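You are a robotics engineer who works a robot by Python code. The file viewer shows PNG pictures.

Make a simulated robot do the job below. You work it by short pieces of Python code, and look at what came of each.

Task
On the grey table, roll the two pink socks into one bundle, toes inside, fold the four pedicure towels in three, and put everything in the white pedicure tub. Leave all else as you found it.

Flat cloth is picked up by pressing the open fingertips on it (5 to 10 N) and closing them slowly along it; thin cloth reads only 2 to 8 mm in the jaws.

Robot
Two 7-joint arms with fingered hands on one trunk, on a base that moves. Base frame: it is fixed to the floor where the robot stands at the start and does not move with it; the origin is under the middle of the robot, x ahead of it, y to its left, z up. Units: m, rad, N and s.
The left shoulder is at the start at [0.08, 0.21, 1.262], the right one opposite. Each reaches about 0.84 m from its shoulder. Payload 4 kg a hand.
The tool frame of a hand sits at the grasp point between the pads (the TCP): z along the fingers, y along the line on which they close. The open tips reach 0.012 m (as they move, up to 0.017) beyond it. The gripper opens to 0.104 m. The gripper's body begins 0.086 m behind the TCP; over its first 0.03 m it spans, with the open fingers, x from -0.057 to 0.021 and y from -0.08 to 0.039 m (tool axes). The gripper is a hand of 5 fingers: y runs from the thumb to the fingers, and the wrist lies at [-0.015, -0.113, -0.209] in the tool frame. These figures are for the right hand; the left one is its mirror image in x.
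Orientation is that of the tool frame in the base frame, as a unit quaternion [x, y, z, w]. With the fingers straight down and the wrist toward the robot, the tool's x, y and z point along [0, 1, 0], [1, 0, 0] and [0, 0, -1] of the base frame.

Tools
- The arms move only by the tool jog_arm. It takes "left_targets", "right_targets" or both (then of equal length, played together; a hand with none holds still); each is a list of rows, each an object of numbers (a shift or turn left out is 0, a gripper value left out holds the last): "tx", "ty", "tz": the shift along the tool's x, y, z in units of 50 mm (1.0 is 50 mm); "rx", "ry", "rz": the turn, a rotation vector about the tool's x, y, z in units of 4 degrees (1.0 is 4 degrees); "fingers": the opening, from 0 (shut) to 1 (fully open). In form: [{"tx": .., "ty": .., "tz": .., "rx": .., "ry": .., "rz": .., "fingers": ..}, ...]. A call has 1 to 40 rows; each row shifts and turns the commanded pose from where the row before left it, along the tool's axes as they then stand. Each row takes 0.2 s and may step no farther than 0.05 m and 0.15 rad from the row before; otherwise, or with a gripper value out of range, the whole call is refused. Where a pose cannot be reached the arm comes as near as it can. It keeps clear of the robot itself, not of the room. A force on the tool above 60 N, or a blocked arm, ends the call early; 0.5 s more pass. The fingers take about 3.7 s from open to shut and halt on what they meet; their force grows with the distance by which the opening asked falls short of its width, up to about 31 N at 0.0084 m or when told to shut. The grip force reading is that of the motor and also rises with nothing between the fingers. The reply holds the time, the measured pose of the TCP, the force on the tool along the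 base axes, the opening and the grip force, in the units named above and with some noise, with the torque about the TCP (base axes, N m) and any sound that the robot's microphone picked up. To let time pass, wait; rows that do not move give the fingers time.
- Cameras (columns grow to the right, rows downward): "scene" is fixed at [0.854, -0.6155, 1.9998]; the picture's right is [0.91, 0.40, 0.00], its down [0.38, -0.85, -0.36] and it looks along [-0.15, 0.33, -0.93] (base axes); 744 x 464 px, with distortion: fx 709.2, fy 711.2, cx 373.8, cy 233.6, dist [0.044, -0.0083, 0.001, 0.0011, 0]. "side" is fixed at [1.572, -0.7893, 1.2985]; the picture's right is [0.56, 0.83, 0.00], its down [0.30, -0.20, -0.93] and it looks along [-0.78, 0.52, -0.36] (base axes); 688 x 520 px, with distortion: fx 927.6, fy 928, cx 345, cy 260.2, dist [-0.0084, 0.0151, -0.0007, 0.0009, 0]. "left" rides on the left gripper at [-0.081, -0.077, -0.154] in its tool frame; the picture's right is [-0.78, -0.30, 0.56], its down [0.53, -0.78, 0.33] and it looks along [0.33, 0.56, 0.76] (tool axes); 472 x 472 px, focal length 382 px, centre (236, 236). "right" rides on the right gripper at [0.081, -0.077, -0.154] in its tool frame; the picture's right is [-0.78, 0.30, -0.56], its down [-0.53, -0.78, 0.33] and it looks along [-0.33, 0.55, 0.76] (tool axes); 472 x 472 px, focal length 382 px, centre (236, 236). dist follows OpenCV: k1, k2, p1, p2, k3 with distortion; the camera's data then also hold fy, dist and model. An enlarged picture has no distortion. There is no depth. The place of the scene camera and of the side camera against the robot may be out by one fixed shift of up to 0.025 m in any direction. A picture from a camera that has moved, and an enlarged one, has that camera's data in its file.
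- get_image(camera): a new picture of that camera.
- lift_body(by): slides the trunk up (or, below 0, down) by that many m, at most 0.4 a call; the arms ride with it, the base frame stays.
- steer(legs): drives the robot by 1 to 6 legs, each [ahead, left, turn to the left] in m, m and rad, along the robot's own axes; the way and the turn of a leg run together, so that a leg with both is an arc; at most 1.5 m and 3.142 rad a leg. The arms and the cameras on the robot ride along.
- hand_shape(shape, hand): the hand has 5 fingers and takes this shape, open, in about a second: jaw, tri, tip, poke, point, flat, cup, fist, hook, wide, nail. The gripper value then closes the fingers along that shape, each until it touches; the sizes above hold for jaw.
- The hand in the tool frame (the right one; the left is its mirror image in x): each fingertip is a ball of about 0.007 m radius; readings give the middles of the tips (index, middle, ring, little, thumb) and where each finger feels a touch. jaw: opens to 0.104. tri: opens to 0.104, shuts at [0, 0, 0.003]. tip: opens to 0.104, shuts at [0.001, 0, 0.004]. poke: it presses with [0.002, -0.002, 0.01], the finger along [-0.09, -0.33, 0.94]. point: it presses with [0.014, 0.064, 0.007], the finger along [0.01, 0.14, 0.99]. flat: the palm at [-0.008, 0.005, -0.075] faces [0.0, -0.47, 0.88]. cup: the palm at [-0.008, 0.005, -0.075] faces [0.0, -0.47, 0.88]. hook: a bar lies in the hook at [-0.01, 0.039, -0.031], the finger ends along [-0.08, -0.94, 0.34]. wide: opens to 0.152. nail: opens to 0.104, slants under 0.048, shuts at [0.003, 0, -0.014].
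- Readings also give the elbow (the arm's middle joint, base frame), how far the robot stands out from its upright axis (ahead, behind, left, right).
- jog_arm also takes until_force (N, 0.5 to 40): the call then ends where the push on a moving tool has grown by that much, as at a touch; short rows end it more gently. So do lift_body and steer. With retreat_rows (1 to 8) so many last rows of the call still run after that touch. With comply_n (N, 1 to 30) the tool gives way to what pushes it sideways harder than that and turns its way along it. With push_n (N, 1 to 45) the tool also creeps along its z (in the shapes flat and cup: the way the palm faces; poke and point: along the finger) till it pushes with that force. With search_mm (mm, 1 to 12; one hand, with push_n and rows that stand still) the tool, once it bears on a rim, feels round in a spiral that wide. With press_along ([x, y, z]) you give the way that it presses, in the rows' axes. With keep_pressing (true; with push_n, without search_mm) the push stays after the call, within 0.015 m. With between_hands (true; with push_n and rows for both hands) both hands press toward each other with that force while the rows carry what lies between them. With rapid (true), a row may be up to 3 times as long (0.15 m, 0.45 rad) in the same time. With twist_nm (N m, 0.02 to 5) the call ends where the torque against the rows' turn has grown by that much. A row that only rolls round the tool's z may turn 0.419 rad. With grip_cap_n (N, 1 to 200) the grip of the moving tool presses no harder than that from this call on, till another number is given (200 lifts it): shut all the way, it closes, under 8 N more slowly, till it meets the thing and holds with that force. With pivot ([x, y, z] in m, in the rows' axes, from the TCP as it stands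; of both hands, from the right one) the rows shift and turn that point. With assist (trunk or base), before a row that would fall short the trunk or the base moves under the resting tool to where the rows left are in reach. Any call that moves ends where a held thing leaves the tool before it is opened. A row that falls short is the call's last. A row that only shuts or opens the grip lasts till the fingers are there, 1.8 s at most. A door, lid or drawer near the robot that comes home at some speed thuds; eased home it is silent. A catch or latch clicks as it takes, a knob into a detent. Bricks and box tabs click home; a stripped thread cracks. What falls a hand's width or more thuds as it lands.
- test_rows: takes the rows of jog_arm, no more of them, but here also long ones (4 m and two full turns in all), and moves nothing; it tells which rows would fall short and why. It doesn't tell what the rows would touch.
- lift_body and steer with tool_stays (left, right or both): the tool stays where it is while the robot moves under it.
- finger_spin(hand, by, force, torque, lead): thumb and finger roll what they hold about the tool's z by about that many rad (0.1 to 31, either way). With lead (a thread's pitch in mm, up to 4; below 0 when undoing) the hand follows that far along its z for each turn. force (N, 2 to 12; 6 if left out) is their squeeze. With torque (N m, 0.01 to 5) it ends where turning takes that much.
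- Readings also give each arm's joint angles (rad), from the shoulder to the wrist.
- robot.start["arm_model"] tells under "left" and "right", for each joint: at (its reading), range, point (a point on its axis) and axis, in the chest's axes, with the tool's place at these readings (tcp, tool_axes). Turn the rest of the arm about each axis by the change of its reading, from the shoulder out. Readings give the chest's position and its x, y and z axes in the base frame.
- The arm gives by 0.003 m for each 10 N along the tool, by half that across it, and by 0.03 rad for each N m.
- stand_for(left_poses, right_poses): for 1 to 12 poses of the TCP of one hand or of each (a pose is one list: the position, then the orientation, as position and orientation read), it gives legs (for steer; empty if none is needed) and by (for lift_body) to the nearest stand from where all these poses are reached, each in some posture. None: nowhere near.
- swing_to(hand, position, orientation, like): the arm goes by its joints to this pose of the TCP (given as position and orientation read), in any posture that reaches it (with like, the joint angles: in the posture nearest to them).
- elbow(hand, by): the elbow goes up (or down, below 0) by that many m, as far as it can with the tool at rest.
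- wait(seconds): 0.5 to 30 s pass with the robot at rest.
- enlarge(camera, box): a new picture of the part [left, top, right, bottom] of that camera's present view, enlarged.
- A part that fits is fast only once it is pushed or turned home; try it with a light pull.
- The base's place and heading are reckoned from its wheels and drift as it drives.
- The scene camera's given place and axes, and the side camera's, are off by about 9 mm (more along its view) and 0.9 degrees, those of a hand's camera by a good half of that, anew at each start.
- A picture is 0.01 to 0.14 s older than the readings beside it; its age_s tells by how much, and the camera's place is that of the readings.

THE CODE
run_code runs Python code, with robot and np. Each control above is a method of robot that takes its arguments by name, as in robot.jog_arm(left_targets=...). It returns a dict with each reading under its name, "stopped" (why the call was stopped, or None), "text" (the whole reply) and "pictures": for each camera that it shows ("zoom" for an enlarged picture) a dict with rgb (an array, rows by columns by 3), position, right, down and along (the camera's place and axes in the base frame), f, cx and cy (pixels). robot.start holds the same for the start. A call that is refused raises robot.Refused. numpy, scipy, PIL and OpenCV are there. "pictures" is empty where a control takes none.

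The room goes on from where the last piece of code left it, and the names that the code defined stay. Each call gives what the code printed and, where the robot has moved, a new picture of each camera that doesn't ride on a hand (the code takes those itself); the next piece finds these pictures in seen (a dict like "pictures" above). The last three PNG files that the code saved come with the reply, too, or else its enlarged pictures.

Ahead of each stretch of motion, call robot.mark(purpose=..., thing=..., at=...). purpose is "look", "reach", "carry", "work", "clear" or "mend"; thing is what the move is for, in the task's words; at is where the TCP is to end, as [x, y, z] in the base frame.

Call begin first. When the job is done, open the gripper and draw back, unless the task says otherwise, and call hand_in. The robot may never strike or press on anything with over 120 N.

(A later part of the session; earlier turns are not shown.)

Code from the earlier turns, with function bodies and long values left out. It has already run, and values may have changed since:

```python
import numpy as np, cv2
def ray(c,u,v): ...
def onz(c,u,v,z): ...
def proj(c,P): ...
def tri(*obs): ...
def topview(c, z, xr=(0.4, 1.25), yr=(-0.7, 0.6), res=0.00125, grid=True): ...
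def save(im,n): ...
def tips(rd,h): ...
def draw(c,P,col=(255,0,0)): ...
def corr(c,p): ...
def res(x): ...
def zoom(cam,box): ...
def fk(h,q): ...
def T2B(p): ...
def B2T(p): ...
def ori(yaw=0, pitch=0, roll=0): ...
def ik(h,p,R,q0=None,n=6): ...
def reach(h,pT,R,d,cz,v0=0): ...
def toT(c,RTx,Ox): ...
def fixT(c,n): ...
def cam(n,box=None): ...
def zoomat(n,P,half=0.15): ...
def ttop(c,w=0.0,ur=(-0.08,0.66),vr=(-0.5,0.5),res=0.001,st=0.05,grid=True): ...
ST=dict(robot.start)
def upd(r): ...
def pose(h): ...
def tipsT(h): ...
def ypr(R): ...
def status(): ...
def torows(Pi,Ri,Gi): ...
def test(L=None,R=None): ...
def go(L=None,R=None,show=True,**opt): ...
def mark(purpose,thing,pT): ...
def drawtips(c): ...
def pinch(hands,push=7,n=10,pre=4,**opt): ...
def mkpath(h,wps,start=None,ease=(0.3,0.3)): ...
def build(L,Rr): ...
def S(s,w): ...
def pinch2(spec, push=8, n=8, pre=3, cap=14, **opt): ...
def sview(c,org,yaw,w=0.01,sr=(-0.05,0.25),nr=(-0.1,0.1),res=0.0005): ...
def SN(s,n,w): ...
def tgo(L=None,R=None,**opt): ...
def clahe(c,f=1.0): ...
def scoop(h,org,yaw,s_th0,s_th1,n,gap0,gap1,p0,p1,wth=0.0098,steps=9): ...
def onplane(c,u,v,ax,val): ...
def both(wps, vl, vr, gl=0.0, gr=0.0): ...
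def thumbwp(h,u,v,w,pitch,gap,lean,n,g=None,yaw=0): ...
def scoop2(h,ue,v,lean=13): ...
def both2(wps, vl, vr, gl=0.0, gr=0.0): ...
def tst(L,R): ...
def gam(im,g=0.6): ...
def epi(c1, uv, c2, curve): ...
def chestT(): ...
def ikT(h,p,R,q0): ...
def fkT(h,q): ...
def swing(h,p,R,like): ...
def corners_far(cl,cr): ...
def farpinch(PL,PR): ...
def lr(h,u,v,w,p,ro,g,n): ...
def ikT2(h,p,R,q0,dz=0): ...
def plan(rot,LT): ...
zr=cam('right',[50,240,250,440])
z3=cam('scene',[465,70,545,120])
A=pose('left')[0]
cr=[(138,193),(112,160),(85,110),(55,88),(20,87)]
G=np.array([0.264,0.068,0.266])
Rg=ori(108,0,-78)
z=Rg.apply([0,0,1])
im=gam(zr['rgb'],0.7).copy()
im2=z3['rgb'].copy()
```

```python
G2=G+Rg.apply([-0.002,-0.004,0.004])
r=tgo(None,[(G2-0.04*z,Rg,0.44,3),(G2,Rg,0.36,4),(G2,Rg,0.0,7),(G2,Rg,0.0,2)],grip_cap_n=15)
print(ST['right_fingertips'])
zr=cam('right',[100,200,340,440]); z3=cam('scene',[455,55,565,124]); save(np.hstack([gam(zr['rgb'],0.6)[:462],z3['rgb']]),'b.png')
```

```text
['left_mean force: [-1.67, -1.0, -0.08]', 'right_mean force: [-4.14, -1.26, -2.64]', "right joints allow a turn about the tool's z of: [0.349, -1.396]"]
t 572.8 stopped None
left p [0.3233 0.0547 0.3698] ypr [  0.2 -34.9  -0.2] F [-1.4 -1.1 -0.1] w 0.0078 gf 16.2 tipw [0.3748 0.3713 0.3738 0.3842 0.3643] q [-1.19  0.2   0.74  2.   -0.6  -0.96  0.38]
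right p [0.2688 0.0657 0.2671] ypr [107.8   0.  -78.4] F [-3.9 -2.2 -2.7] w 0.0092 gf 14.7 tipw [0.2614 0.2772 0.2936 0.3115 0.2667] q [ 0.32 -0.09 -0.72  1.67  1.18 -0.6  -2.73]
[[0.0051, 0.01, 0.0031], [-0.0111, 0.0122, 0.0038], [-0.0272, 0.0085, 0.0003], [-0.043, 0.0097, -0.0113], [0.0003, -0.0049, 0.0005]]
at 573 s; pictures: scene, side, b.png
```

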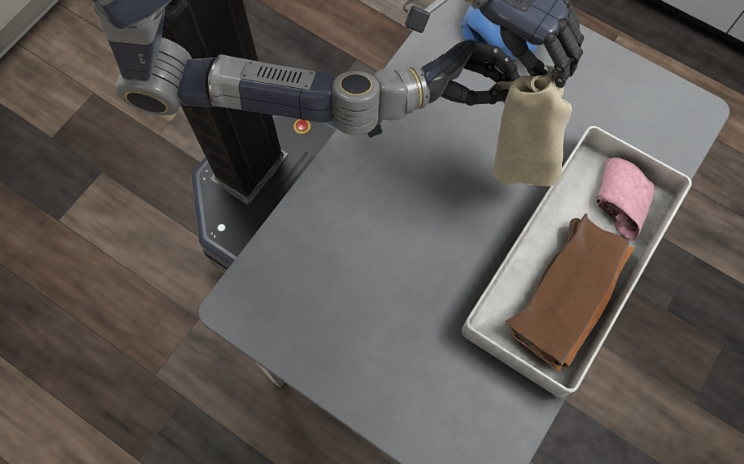

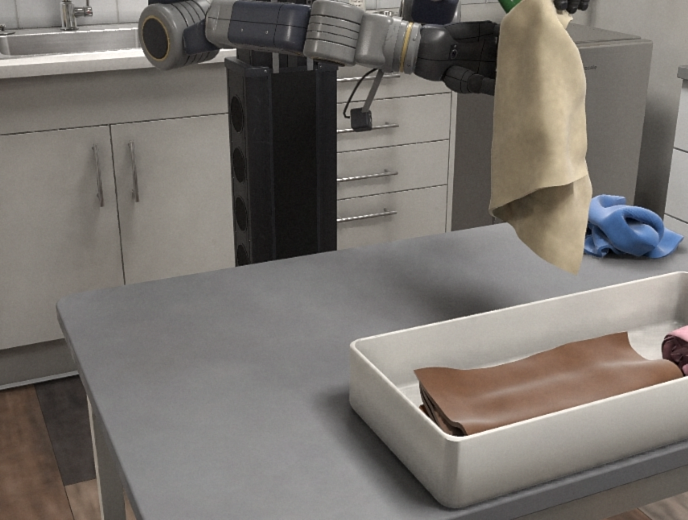

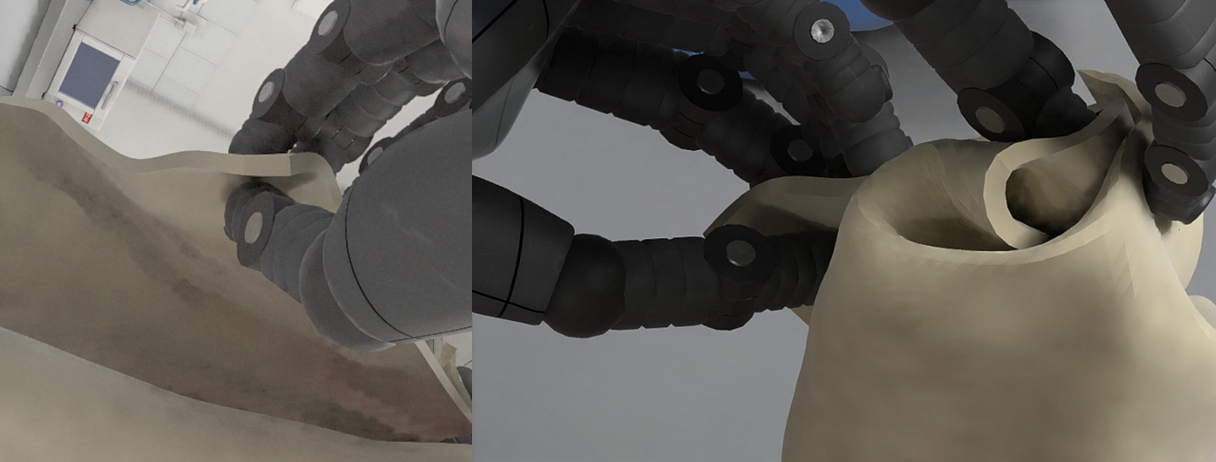

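```python
mark('work','cream pedicure towel',[0.26,-0.10,0.41])
Lw=[([0.322,0.082,0.358],ori(-22,-30,-32),0,6),([0.315,0.080,0.345],ori(-32,-24,-46),0,5),([0.315,0.082,0.343],ori(-32,-24,-46),0.4,5),([0.315,0.13,0.345],ori(-25,-18,-55),0.5,3)]
Rw=[([0.252,0.03,0.305],ori(92,-18,-62),0,6),([0.245,0.005,0.37],ori(70,-36,-38),0,5),([0.245,0.0,0.378],ori(66,-38,-34),0,5),([0.248,-0.02,0.395],ori(58,-42,-24),0,3)]
r=tgo(Lw,Rw)
if r: print(ST['right_fingertips'])
```

```text
["left joints allow a turn about the tool's z of: [1.047, -1.222]", "right joints allow a turn about the tool's z of: [0.349, -5.061]"]
t 577.2 stopped None
left p [0.3152 0.1301 0.3456] ypr [-25.4 -18.1 -54.8] F [3.9 1.3 1.8] w 0.0507 gf 0.1 tipw [0.3572 0.3454 0.3349 0.3296 0.3334] q [-0.15  0.63  0.85  1.32  0.89 -1.9  -0.53]
right p [ 0.2485 -0.0197  0.3961] ypr [ 58.2 -41.6 -24.3] F [-3.8 -0.9 -1.1] w 0.0048 gf 14.5 tipw [0.398  0.4027 0.4081 0.4218 0.3928] q [ 0.71 -0.15 -0.91  2.2   0.62 -0.86 -0.96]
[[0.0057, 0.0096, 0.004], [-0.0111, 0.0091, 0.0041], [-0.0281, 0.0054, 0.0003], [-0.0425, 0.0069, -0.0119], [0.0001, -0.004, 0.0008]]
at 577 s; pictures: scene, side
```

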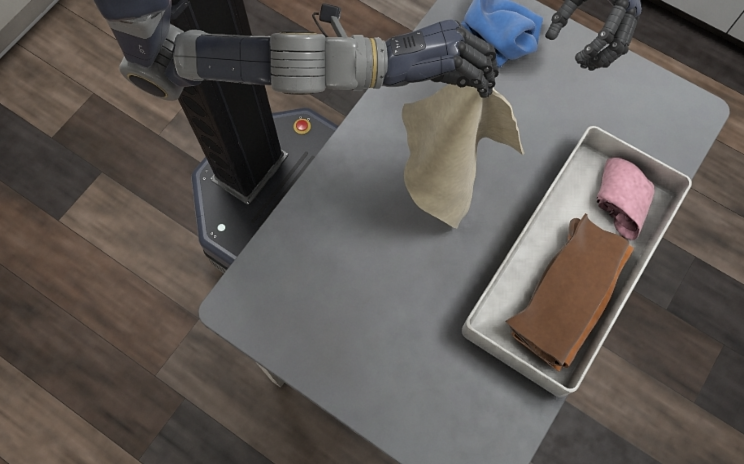

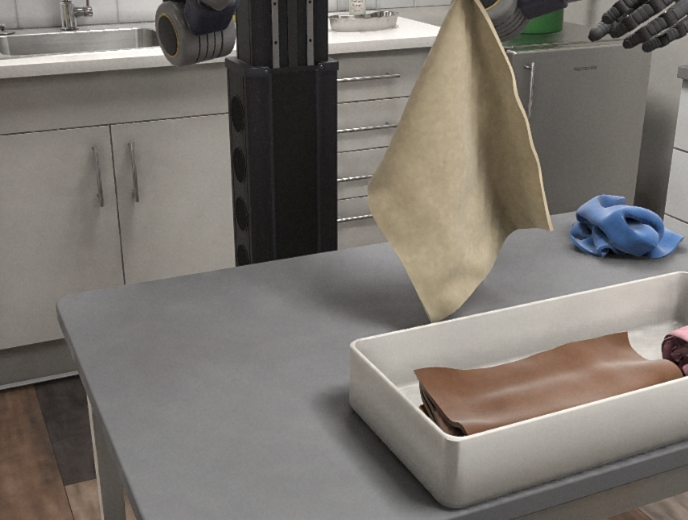

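```python
z1=cam('side',[250,0,688,331]); z3=cam('scene',[340,70,620,245]); zl=cam('left'); zr=cam('right')
save(z1['rgb'],'a.png'); save(z3['rgb'],'c.png'); save(gam(np.hstack([zl['rgb'],zr['rgb']]),0.8),'b.png')
```

```text
at 581 s; pictures: a.png, c.png, b.png
```

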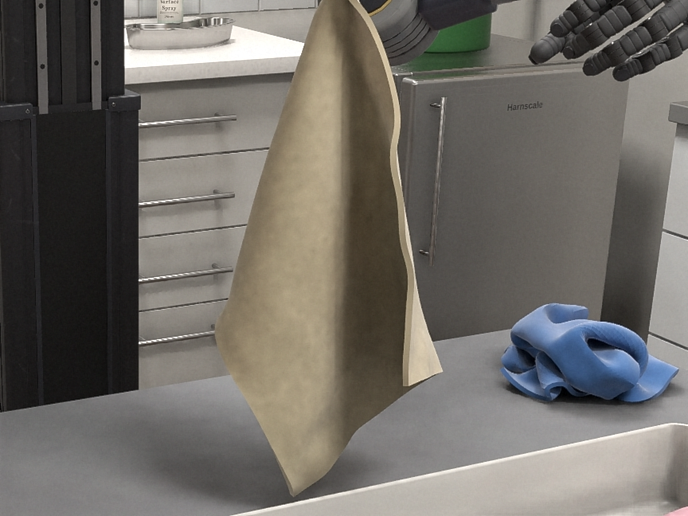

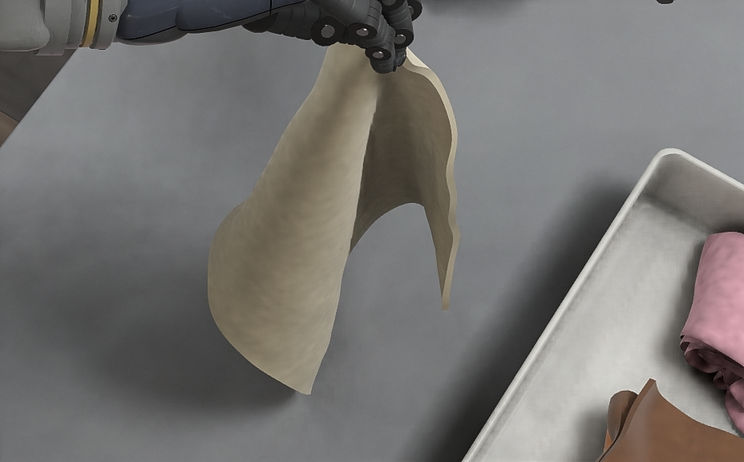

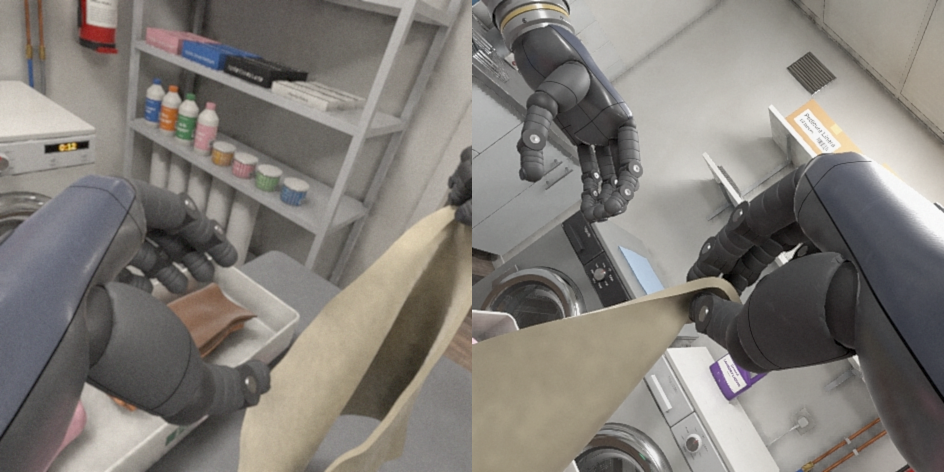

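```python
A=pose('right')[0]
for nm,a,b_ in[('front',(405,385),(446,310)),('bottom',(293,495),(310,394)),('bend',(442,372),(424,205))]:
    p,e=tri((z1,*a),(z3,*b_)); print(nm,p.round(3),e,np.linalg.norm(p-A).round(3))
cs=[(410,50),(435,80),(453,125),(450,170),(452,210),(457,240),(446,310)]
pts=[A]
for uv in[(375,35),(395,110),(397,180),(410,270),(408,340)]:
    p,e=epi(z1,uv,z3,cs); pts.append(p); print(p,e)
zl2=cam('left',[300,150,472,322]); save(gam(zl2['rgb'],0.8),'b.png')
zr2=cam('right',[160,230,320,390]); save(gam(zr2['rgb'],0.6),'a.png')
```

```text
front [0.336 0.005 0.113] [0.0003, 0.0003] 0.297
bottom [ 0.284 -0.052  0.015] [0.0002, 0.0002] 0.384
bend [0.286 0.073 0.095] [0.0018, 0.0018] 0.317
[ 0.283 -0.003  0.351] 0.0009
[0.295 0.01  0.302] 0.0001
[0.306 0.008 0.255] 0.0001
[0.318 0.016 0.192] 0.0001
[0.329 0.01  0.144] 0.0002
at 585 s; pictures: b.png, a.png
```

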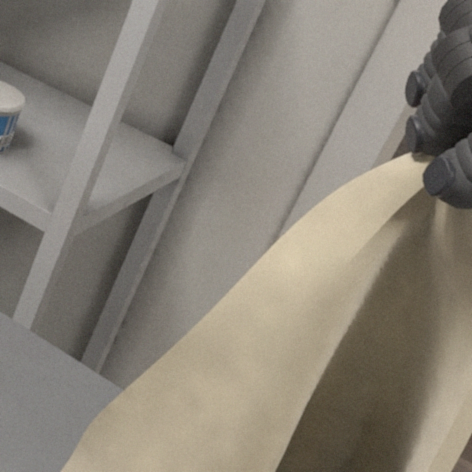

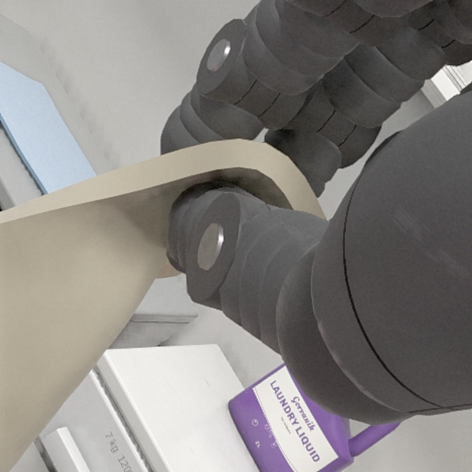

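```python
mark('reach','cream pedicure towel',[0.21,-0.03,0.2])
r=upd(robot.lift_body(by=-0.1,tool_stays='both'))
r=tgo([([0.22,0.105,0.215],ori(2,0,-78),0.5,12)],[([0.27,-0.075,0.405],ori(52,-45,-15),0,12)])
if r: print(ST['right_fingertips'])
```

```text
["left joints allow a turn about the tool's z of: [1.396, -1.222]", "right joints allow a turn about the tool's z of: [3.491, -3.84]"]
t 590.0 stopped None
left p [0.22   0.1046 0.2152] ypr [  2.   0. -78.] F [ 5.   1.  -0.1] w 0.0507 gf 0.1 tipw [0.2194 0.2041 0.1882 0.1754 0.2147] q [-0.36 -0.15  0.72  1.77  1.47 -1.24  0.02]
right p [ 0.2697 -0.0758  0.4042] ypr [ 51.5 -45.5 -14.2] F [-3.3 -1.  -1.7] w 0.0048 gf 14.8 tipw [0.4073 0.4098 0.4127 0.4245 0.4008] q [ 0.75  0.46 -0.8   2.25  0.84 -1.07 -0.34]
[[0.0057, 0.0096, 0.004], [-0.0111, 0.0091, 0.0041], [-0.0281, 0.0054, 0.0003], [-0.0425, 0.0069, -0.0119], [0.0001, -0.004, 0.0008]]
at 590 s; pictures: scene, side
```

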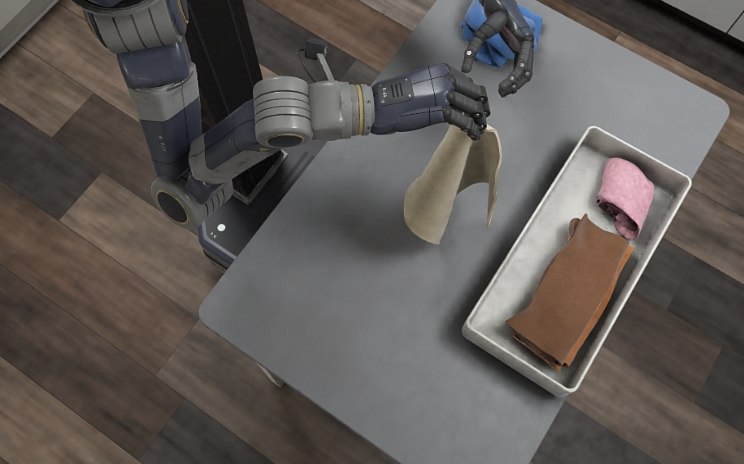

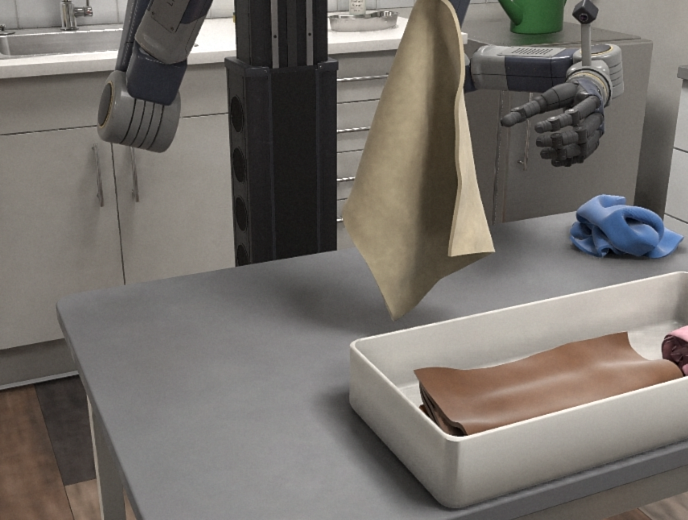

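```python
zl=cam('left'); z1=cam('side',[280,40,600,282]); z3=cam('scene',[350,90,570,227])
save(gam(zl['rgb'],0.8),'b.png');save(z1['rgb'],'a.png');save(z3['rgb'],'c.png')
```

```text
at 591 s; pictures: b.png, a.png, c.png
```

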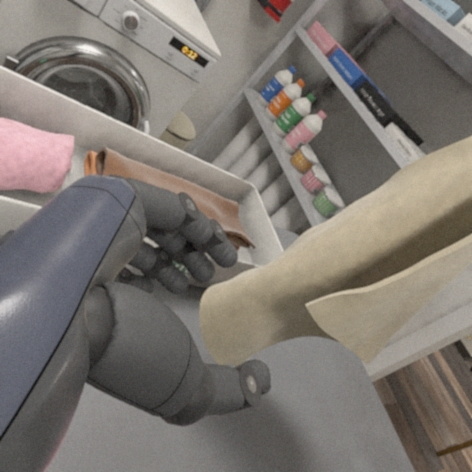

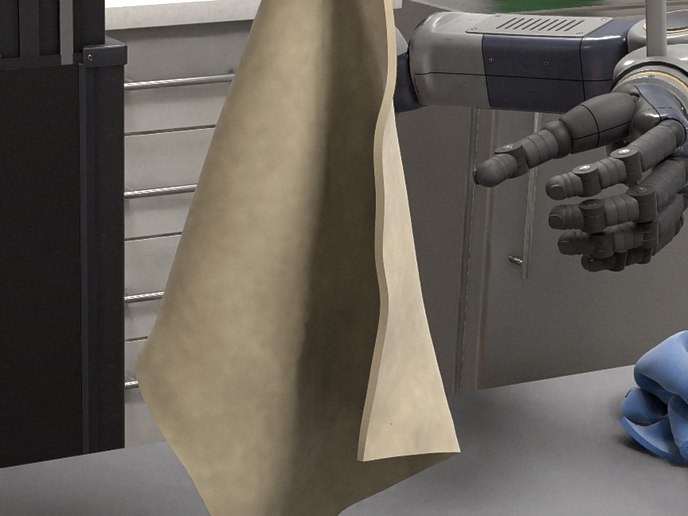

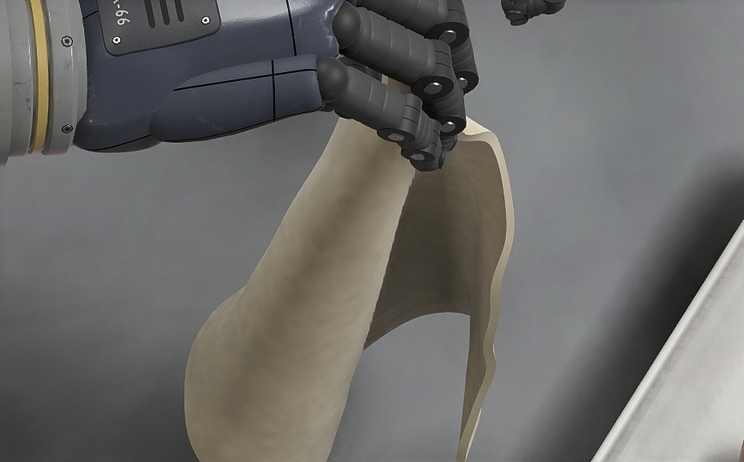

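```python
A=pose('right')[0]
zl1=cam('left',[272,200,472,400]); save(gam(zl1['rgb'],0.8),'b.png')
o,d=ray(zl,307,303)
for s in np.arange(0.22,0.40,0.02):
    p=o+d*s; print(round(s,2),p.round(3),np.linalg.norm(p-A).round(3),proj(z1,p).round(),proj(z3,p).round())
```

```text
0.22 [0.222 0.059 0.226] 0.228 [[468. 172.]] [[425.  14.]]
0.24 [0.23  0.043 0.217] 0.225 [[450. 194.]] [[418.  57.]]
0.26 [0.237 0.027 0.208] 0.224 [[432. 216.]] [[412. 101.]]
0.28 [0.245 0.011 0.199] 0.224 [[413. 239.]] [[405. 144.]]
0.3 [ 0.253 -0.005  0.19 ] 0.226 [[395. 262.]] [[399. 187.]]
0.32 [ 0.26  -0.021  0.181] 0.23 [[376. 285.]] [[392. 229.]]
0.34 [ 0.268 -0.037  0.172] 0.236 [[356. 309.]] [[386. 272.]]
0.36 [ 0.276 -0.053  0.163] 0.243 [[337. 333.]] [[380. 314.]]
0.38 [ 0.283 -0.069  0.154] 0.251 [[317. 358.]] [[373. 356.]]
at 594 s; pictures: b.png
```

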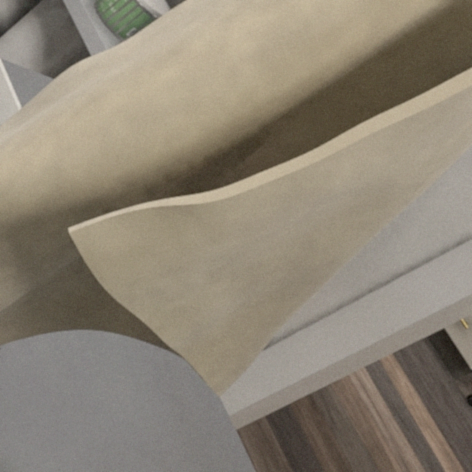

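```python
G=np.array([0.247,-0.03,0.205]); Rg=ori(-22,0,-80); z=Rg.apply([0,0,1])
zl1=cam('left',[272,200,472,400])
r=tgo([(G-0.08*z,Rg,0.48,7)],None)
zl2=cam('left',[200,230,440,470]); save(gam(np.hstack([zl1['rgb'],zl2['rgb']]),0.8),'b.png')
```

```text
["left joints allow a turn about the tool's z of: [1.047, -2.443]"]
t 596.0 stopped None
left p [0.2763 0.0425 0.2184] ypr [-21.6   0.4 -79.8] F [5.5 2.7 0.9] w 0.05 gf 0.1 tipw [0.2226 0.2064 0.191  0.1777 0.2179] q [-0.29  0.39  0.72  1.31  1.18 -1.7  -0.08]
right p [ 0.2697 -0.0758  0.4045] ypr [ 51.7 -45.4 -14.3] F [-4.  -1.7 -2.1] w 0.0048 gf 14.6 tipw [0.4076 0.4101 0.413  0.4249 0.4011] q [ 0.75  0.46 -0.79  2.25  0.84 -1.07 -0.34]
at 596 s; pictures: scene, side, b.png
```

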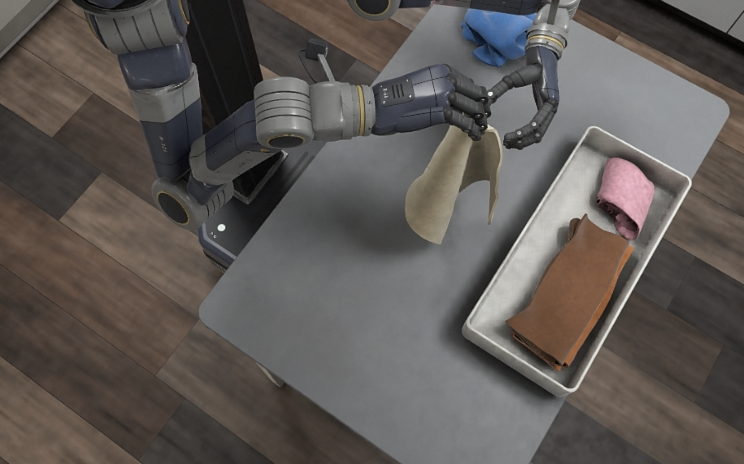

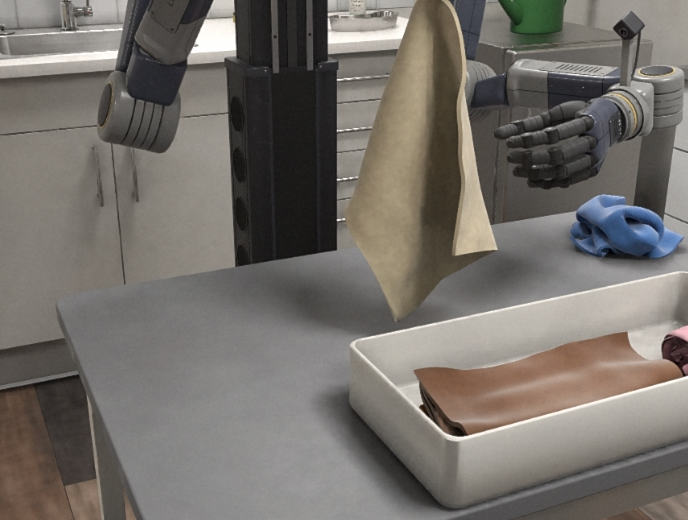

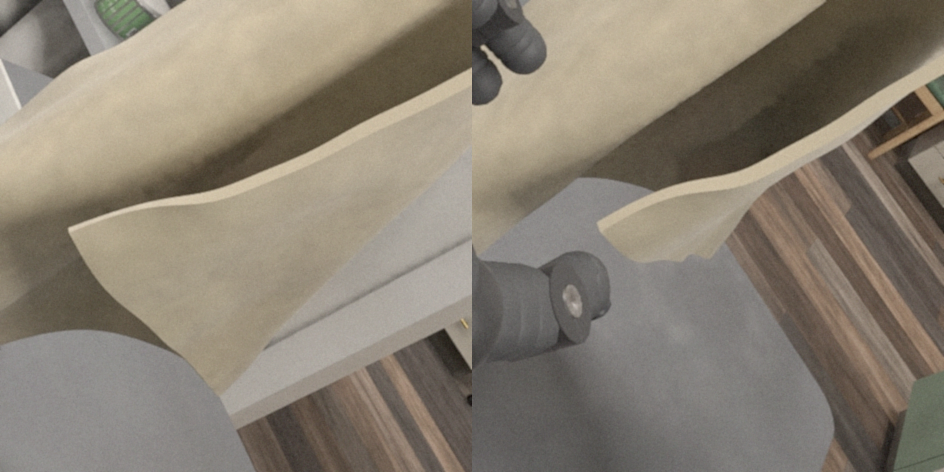

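```python
S,e=tri((zl1,70,230),(zl2,127,225)); print(S.round(4),e,np.linalg.norm(S-A))
up=[(127,225),(170,203),(215,187),(265,178),(330,148),(400,108),(465,65)]
U=[epi(zl1,uv,zl2,up) for uv in[(140,207),(210,197),(290,167),(370,126)]]; print(U)
lo=[(127,228),(140,247),(165,261),(205,260),(238,257)]
Lo=[epi(zl1,uv,zl2,lo) for uv in[(88,265),(110,293),(160,335),(222,393)]]; print(Lo)
for p in [S]+[u[0] for u in U+Lo]: print(Rg.inv().apply(p-G).round(3))
```

```text
[0.2545 0.003  0.1935] [0.0011, 0.0011] 0.2254014985089013
[(array([ 0.252, -0.005,  0.214]), 0.0001), (array([ 0.245, -0.013,  0.232]), 0.0001), (array([ 0.242, -0.019,  0.255]), 0.0001), (array([ 0.241, -0.024,  0.279]), 0.0)]
[(array([ 0.248, -0.01 ,  0.186]), 0.0), (array([ 0.24 , -0.02 ,  0.184]), 0.0), (array([ 0.23 , -0.05 ,  0.178]), 0.0001), (array([ 0.217, -0.107,  0.162]), 0.0006)]
[ 0.017 -0.005 -0.031]
[-0.005 -0.005 -0.026]
[-0.024 -0.008 -0.019]
[-0.048 -0.009 -0.017]
[-0.072 -0.008 -0.016]
[ 0.022 -0.007 -0.015]
[ 0.022 -0.01  -0.003]
[ 0.022 -0.008  0.029]
[0.028 0.001 0.089]
at 596 s; pictures: none, as the robot has not moved
```

```python
G2=G+Rg.apply([0.001,-0.007,-0.008])
r=tgo([(G2-0.035*z,Rg,0.40,3),(G2,Rg,0.32,3),(G2,Rg,0.0,6),(G2,Rg,0.0,2)],None,grip_cap_n=15)
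print(ST['left_fingertips'])
zl=cam('left',[150,200,400,450]); save(gam(zl['rgb'],0.7),'b.png')
```

```text
['left_mean force: [6.73, 0.44, 0.66]', 'right_mean force: [-3.61, -0.99, -1.99]', "left joints allow a turn about the tool's z of: [1.222, -2.618]"]
t 601.2 stopped None
left p [ 0.2435 -0.0195  0.2052] ypr [-22.    0.1 -80.1] F [6.6 1.5 0.8] w 0.0051 gf 14.7 tipw [0.2115 0.1939 0.1768 0.1653 0.2051] q [-0.5   0.23  0.68  1.42  1.28 -1.48 -0.06]
right p [ 0.2701 -0.0759  0.4043] ypr [ 51.5 -45.5 -14.2] F [-3.4 -1.6 -2.1] w 0.0048 gf 15.5 tipw [0.4074 0.4099 0.4128 0.4246 0.4009] q [ 0.75  0.46 -0.79  2.25  0.84 -1.07 -0.34]
[[-0.007, 0.0089, 0.0034], [0.0109, 0.0071, 0.0031], [0.0285, 0.0051, 0.0016], [0.0427, 0.0074, -0.0126], [-0.0001, -0.0048, 0.0011]]
at 601 s; pictures: scene, side, b.png
```

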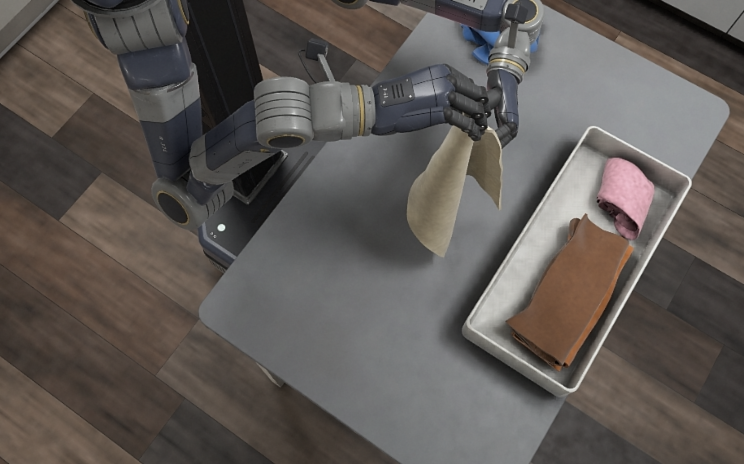

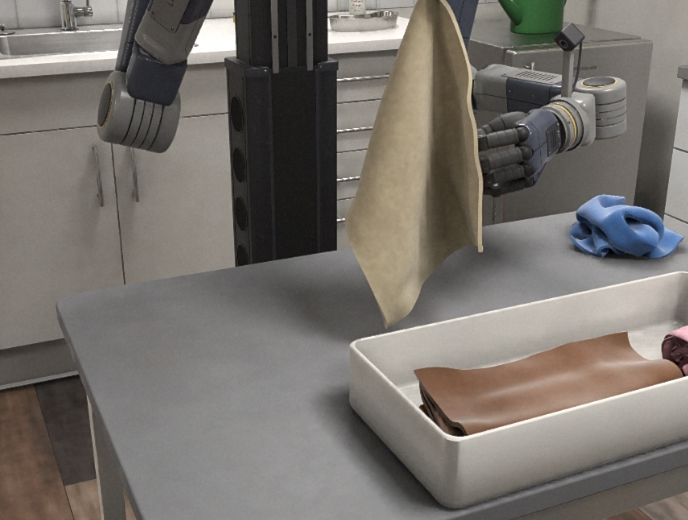

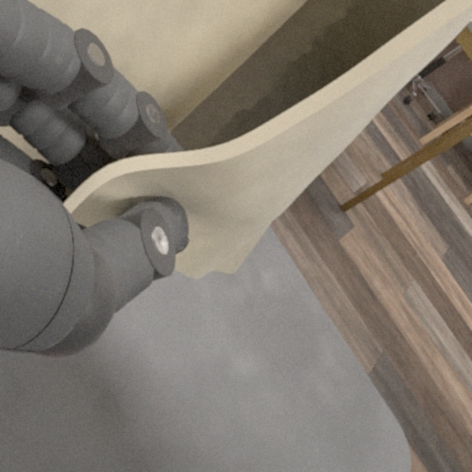

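```python
mark('work','cream pedicure towel',[0.26,0.09,0.405])
Lw=[([0.25,0.07,0.30],ori(-25,-22,-48),0,7),([0.26,0.09,0.405],ori(-28,-47,-14),0,7),([0.26,0.09,0.405],ori(-28,-47,-14),0,12)]
Rw=[([0.265,-0.085,0.345],ori(50,-42,-8),0,7),([0.26,-0.035,0.25],ori(45,-36,5),0,7),([0.259,-0.037,0.25],ori(45,-36,5),0.32,4),([0.225,-0.11,0.225],ori(2,-4,72),0.5,8)]
r=tgo(Lw,Rw)
if r: print(ST['left_fingertips'])
```

```text
["left joints allow a turn about the tool's z of: [3.665, -2.967]", "right joints allow a turn about the tool's z of: [2.967, -2.793]"]
t 608.0 stopped None
left p [0.2596 0.0909 0.4047] ypr [-28.4 -47.4 -13.8] F [ 0.8 -1.4 -0.6] w 0.0037 gf 15.0 tipw [0.411  0.405  0.4018 0.4094 0.4004] q [-0.35  0.34  0.66  2.25  0.92 -1.45 -0.45]
right p [ 0.2245 -0.1113  0.2252] ypr [ 2.1 -3.9 71.9] F [-6.2 -2.9  1.5] w 0.0503 gf 0.0 tipw [0.2325 0.2157 0.2008 0.1902 0.2211] q [ 1.02 -0.06 -0.6   1.8   1.29 -1.41 -0.03]
[[-0.006, 0.011, 0.0042], [0.0108, 0.0053, 0.0028], [0.0276, 0.003, 0.0009], [0.0432, 0.0048, -0.0124], [-0.0001, -0.0048, 0.0011]]
at 608 s; pictures: scene, side
```

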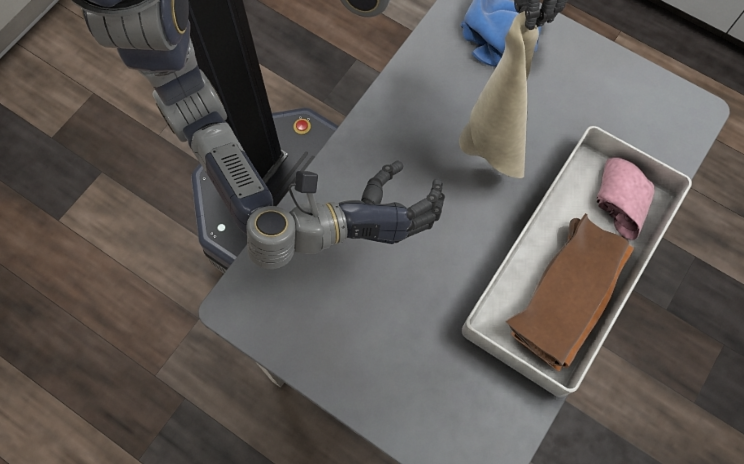

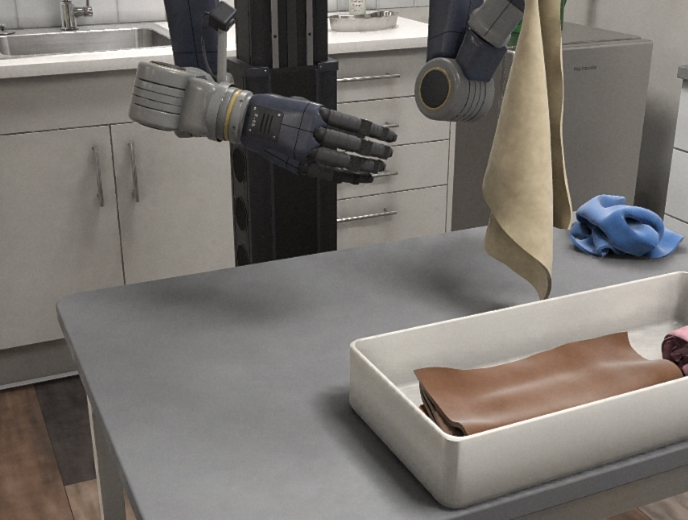

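```python
zr=cam('right'); z1=cam('side',[400,20,688,238]); z3=cam('scene',[420,20,640,157])
save(gam(zr['rgb'],0.8),'b.png');save(z1['rgb'],'a.png');save(z3['rgb'],'c.png')
```

```text
at 609 s; pictures: b.png, a.png, c.png
```

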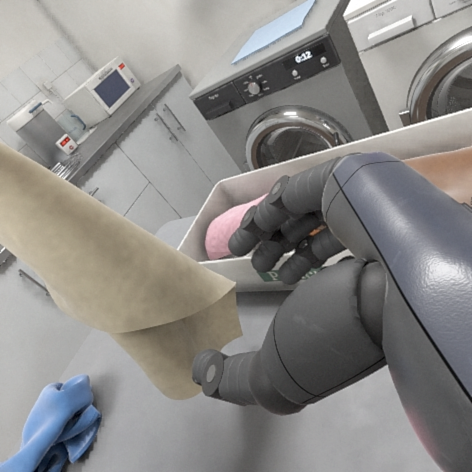

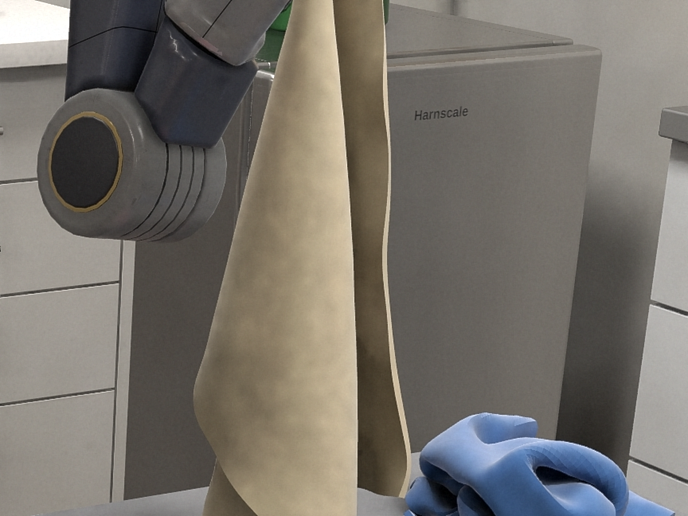

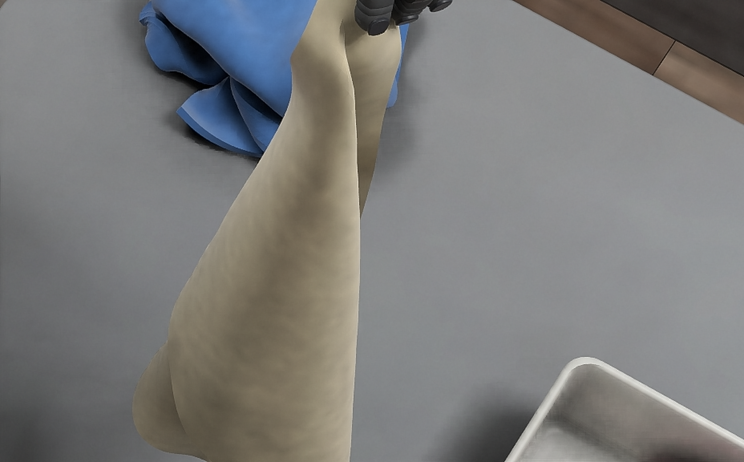

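```python
mark('reach','cream pedicure towel',[0.25,0.02,0.2])
r=tgo([([0.30,0.075,0.405],ori(38,-44,-6),0,14)],[([0.215,-0.085,0.215],ori(-20,0,78),0.5,10)])
if r: print(ST['left_fingertips'])
```

```text
["left joints allow a turn about the tool's z of: [1.92, -2.443]", "right joints allow a turn about the tool's z of: [1.222, -3.142]"]
t 612.9 stopped None
left p [0.3011 0.075  0.4041] ypr [ 37.9 -43.6  -5.8] F [-0.5 -3.2 -0.5] w 0.0034 gf 14.9 tipw [0.4087 0.4066 0.4035 0.4132 0.3988] q [-1.04  0.6   0.28  1.87 -1.43 -1.46  0.73]
right p [ 0.2153 -0.0849  0.2147] ypr [-20.3   0.   77.6] F [-5.3 -3.2 -1.3] w 0.0503 gf 0.2 tipw [0.2201 0.203  0.1872 0.1749 0.2133] q [ 1.15 -0.58 -0.58  1.98  1.11 -1.17 -0.15]
[[-0.0064, 0.0101, 0.0039], [0.0111, 0.0077, 0.0027], [0.0276, 0.003, 0.0009], [0.0432, 0.0048, -0.0124], [0.0017, -0.0058, 0.0016]]
at 613 s; pictures: scene, side
```

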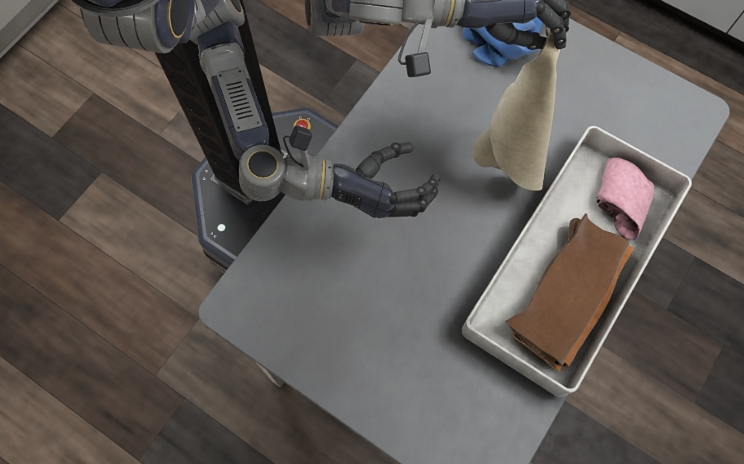

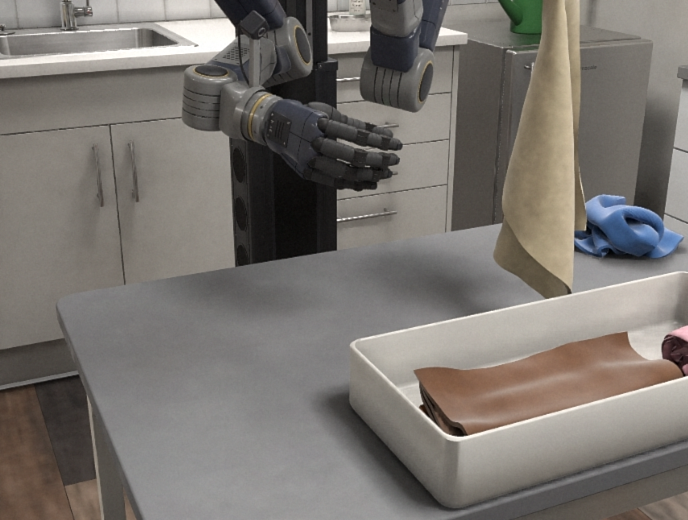

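```python
zr=cam('right'); z1=cam('side',[400,20,688,238]); z3=cam('scene',[420,30,640,167])
save(gam(zr['rgb'],0.8),'b.png');save(z1['rgb'],'a.png');save(z3['rgb'],'c.png')
```

```text
at 614 s; pictures: b.png, a.png, c.png
```

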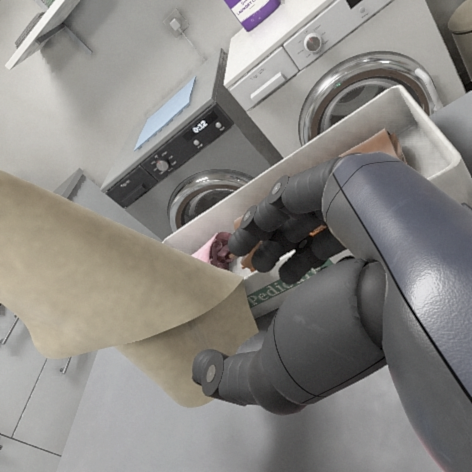

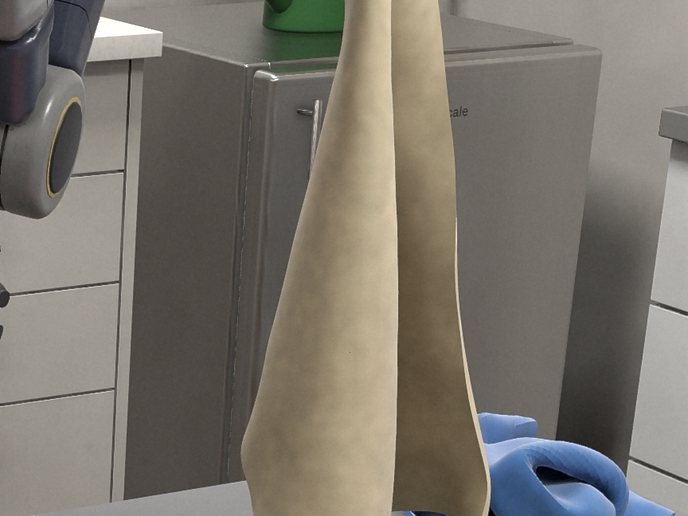

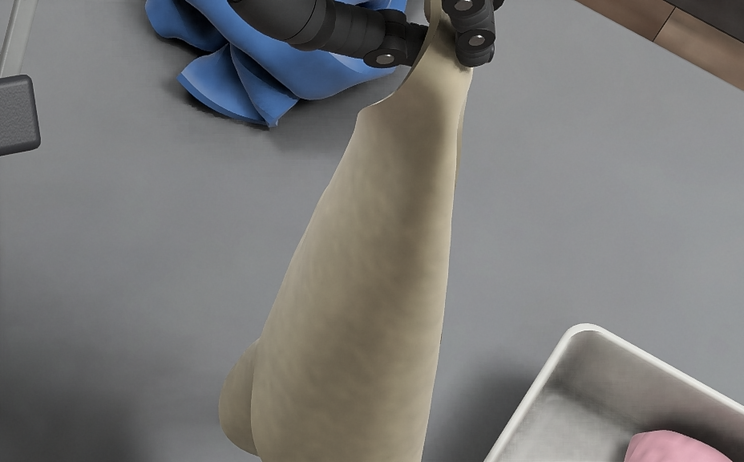

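```python
r=tgo([([0.285,0.07,0.437],ori(38,-46,-4),0,6)],None)
if r: print(ST['left_fingertips'])
```

```text
["left joints allow a turn about the tool's z of: [3.316, -2.443]"]
t 619.5 stopped None
left p [0.2842 0.0703 0.4374] ypr [ 38.1 -46.   -4.2] F [-1.2 -2.5 -1. ] w 0.0034 gf 15.3 tipw [0.4423 0.4405 0.4375 0.4472 0.432 ] q [-1.06  0.66  0.23  1.88 -1.51 -1.5   0.65]
right p [ 0.2152 -0.0849  0.2148] ypr [-20.3   0.   77.6] F [-5.3 -3.1 -1.1] w 0.0503 gf 0.1 tipw [0.2202 0.2031 0.1873 0.175  0.2134] q [ 1.15 -0.58 -0.58  1.98  1.11 -1.17 -0.15]
[[-0.0064, 0.0101, 0.0039], [0.0111, 0.0077, 0.0027], [0.0276, 0.003, 0.0009], [0.0432, 0.0048, -0.0124], [0.0017, -0.0058, 0.0016]]
at 620 s; pictures: scene, side
```

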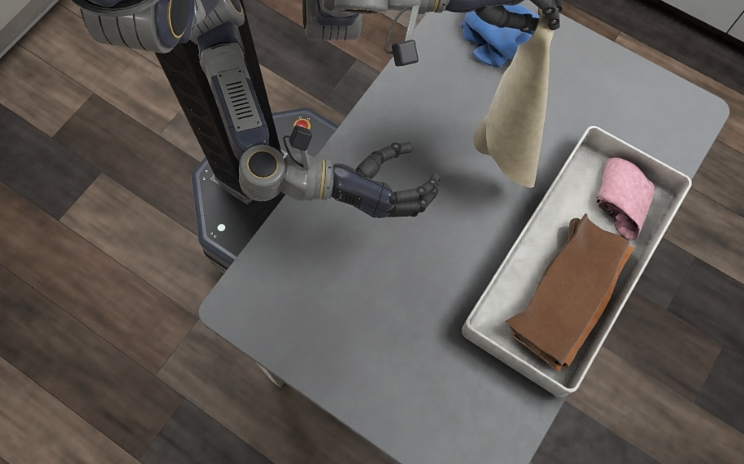

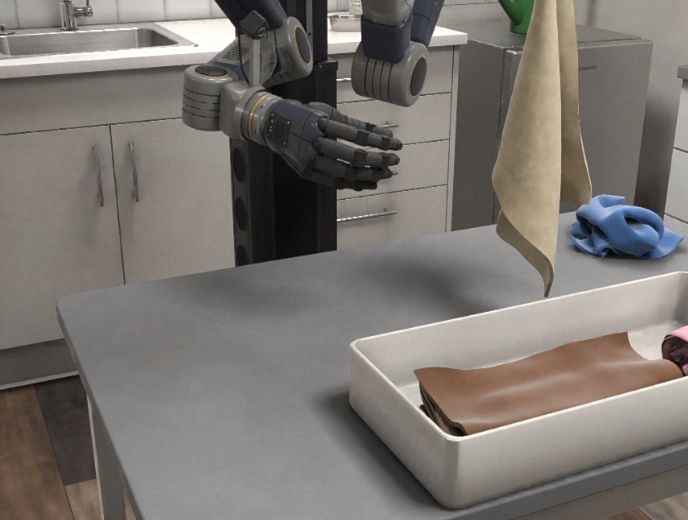

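```python
zr=cam('right'); z1=cam('side',[400,20,688,238]); z3=cam('scene',[420,20,640,157])
save(gam(zr['rgb'],0.8),'b.png');save(z1['rgb'],'a.png');save(z3['rgb'],'c.png')
```

```text
at 620 s; pictures: b.png, a.png, c.png
```

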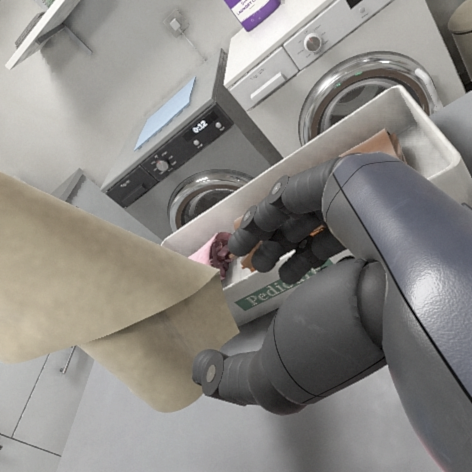

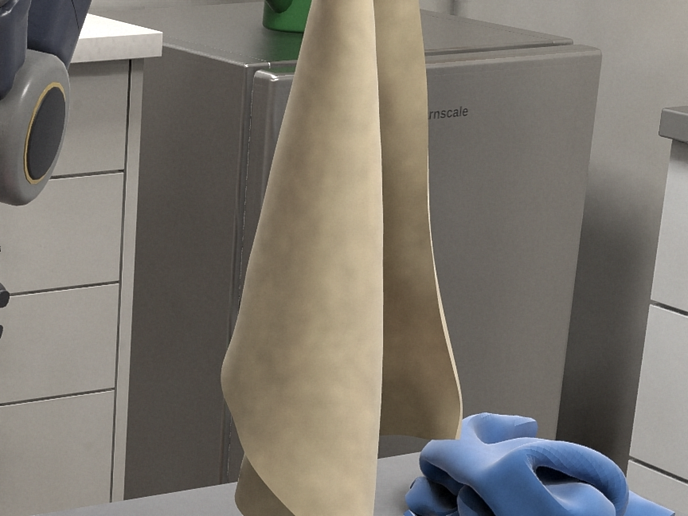

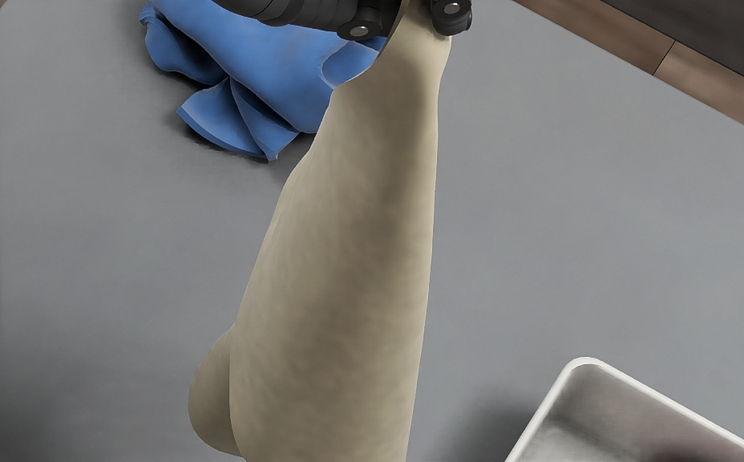

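```python
for dz in(0,0.1):
    for p,o in[([0.29,0.13,0.425],(30,-30,35)),([0.29,0.15,0.425],(20,-25,40)),([0.30,0.15,0.425],(40,-30,30))]:
        print(dz,p,o,ikT2('left',p,ori(*o),ST['left_joint angles'],dz))
```

```text
0 [0.29, 0.13, 0.425] (30, -30, 35) (np.float64(0.0), array([-1.1 ,  0.96,  0.57,  1.55, -1.83, -1.55,  0.24]), array([-0.02, -0.01,  0.31]), array([ 0.18, -0.06,  0.52]))
0 [0.29, 0.15, 0.425] (20, -25, 40) (np.float64(0.0), array([-1.05,  0.91,  0.53,  1.68, -1.67, -1.52, -0.01]), array([-0.02,  0.  ,  0.3 ]), array([ 0.17, -0.03,  0.53]))
0 [0.3, 0.15, 0.425] (40, -30, 30) (np.float64(0.0), array([-1.05,  1.04,  0.64,  1.48, -1.9 , -1.56,  0.36]), array([-0.01, -0.02,  0.33]), array([ 0.21, -0.04,  0.53]))
0.1 [0.29, 0.13, 0.425] (30, -30, 35) (np.float64(0.0), array([-1.15,  0.73,  0.65,  1.53, -1.73, -1.56,  0.48]), array([-0.06,  0.03,  0.36]), array([ 0.18, -0.06,  0.52]))
0.1 [0.29, 0.15, 0.425] (20, -25, 40) (np.float64(0.0), array([-1.11,  0.65,  0.61,  1.66, -1.58, -1.5 ,  0.24]), array([-0.06,  0.05,  0.35]), array([ 0.17, -0.03,  0.53]))
0.1 [0.3, 0.15, 0.425] (40, -30, 30) (np.float64(0.0), array([-1.11,  0.82,  0.74,  1.46, -1.81, -1.55,  0.59]), array([-0.04,  0.01,  0.38]), array([ 0.21, -0.04,  0.53]))
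at 620 s; pictures: none, as the robot has not moved
```

```python
r=upd(robot.lift_body(by=0.1,tool_stays='both'))
r=tgo([([0.29,0.12,0.43],ori(32,-28,38),0,10)],None)
if r: print(ST['left_fingertips'])
```

```text
["left joints allow a turn about the tool's z of: [3.316, -1.047]"]
t 624.6 stopped None
left p [0.2905 0.1198 0.4307] ypr [ 32.2 -28.2  37.9] F [ 0.5 -3.5  1.5] w 0.0034 gf 15.6 tipw [0.4293 0.4384 0.4464 0.465  0.4277] q [-0.94  0.74  0.35  1.44 -1.64 -1.77  0.45]
right p [ 0.2146 -0.0848  0.2146] ypr [-20.3   0.1  77.6] F [-6.3 -3.6 -0.1] w 0.0503 gf 0.1 tipw [0.22   0.2029 0.1871 0.1748 0.2132] q [ 1.18 -0.52 -0.52  1.63  1.28 -1.15 -0.49]
[[-0.0064, 0.0101, 0.0039], [0.0111, 0.0077, 0.0027], [0.0276, 0.003, 0.0009], [0.0432, 0.0048, -0.0124], [0.0017, -0.0058, 0.0016]]
at 625 s; pictures: scene, side
```

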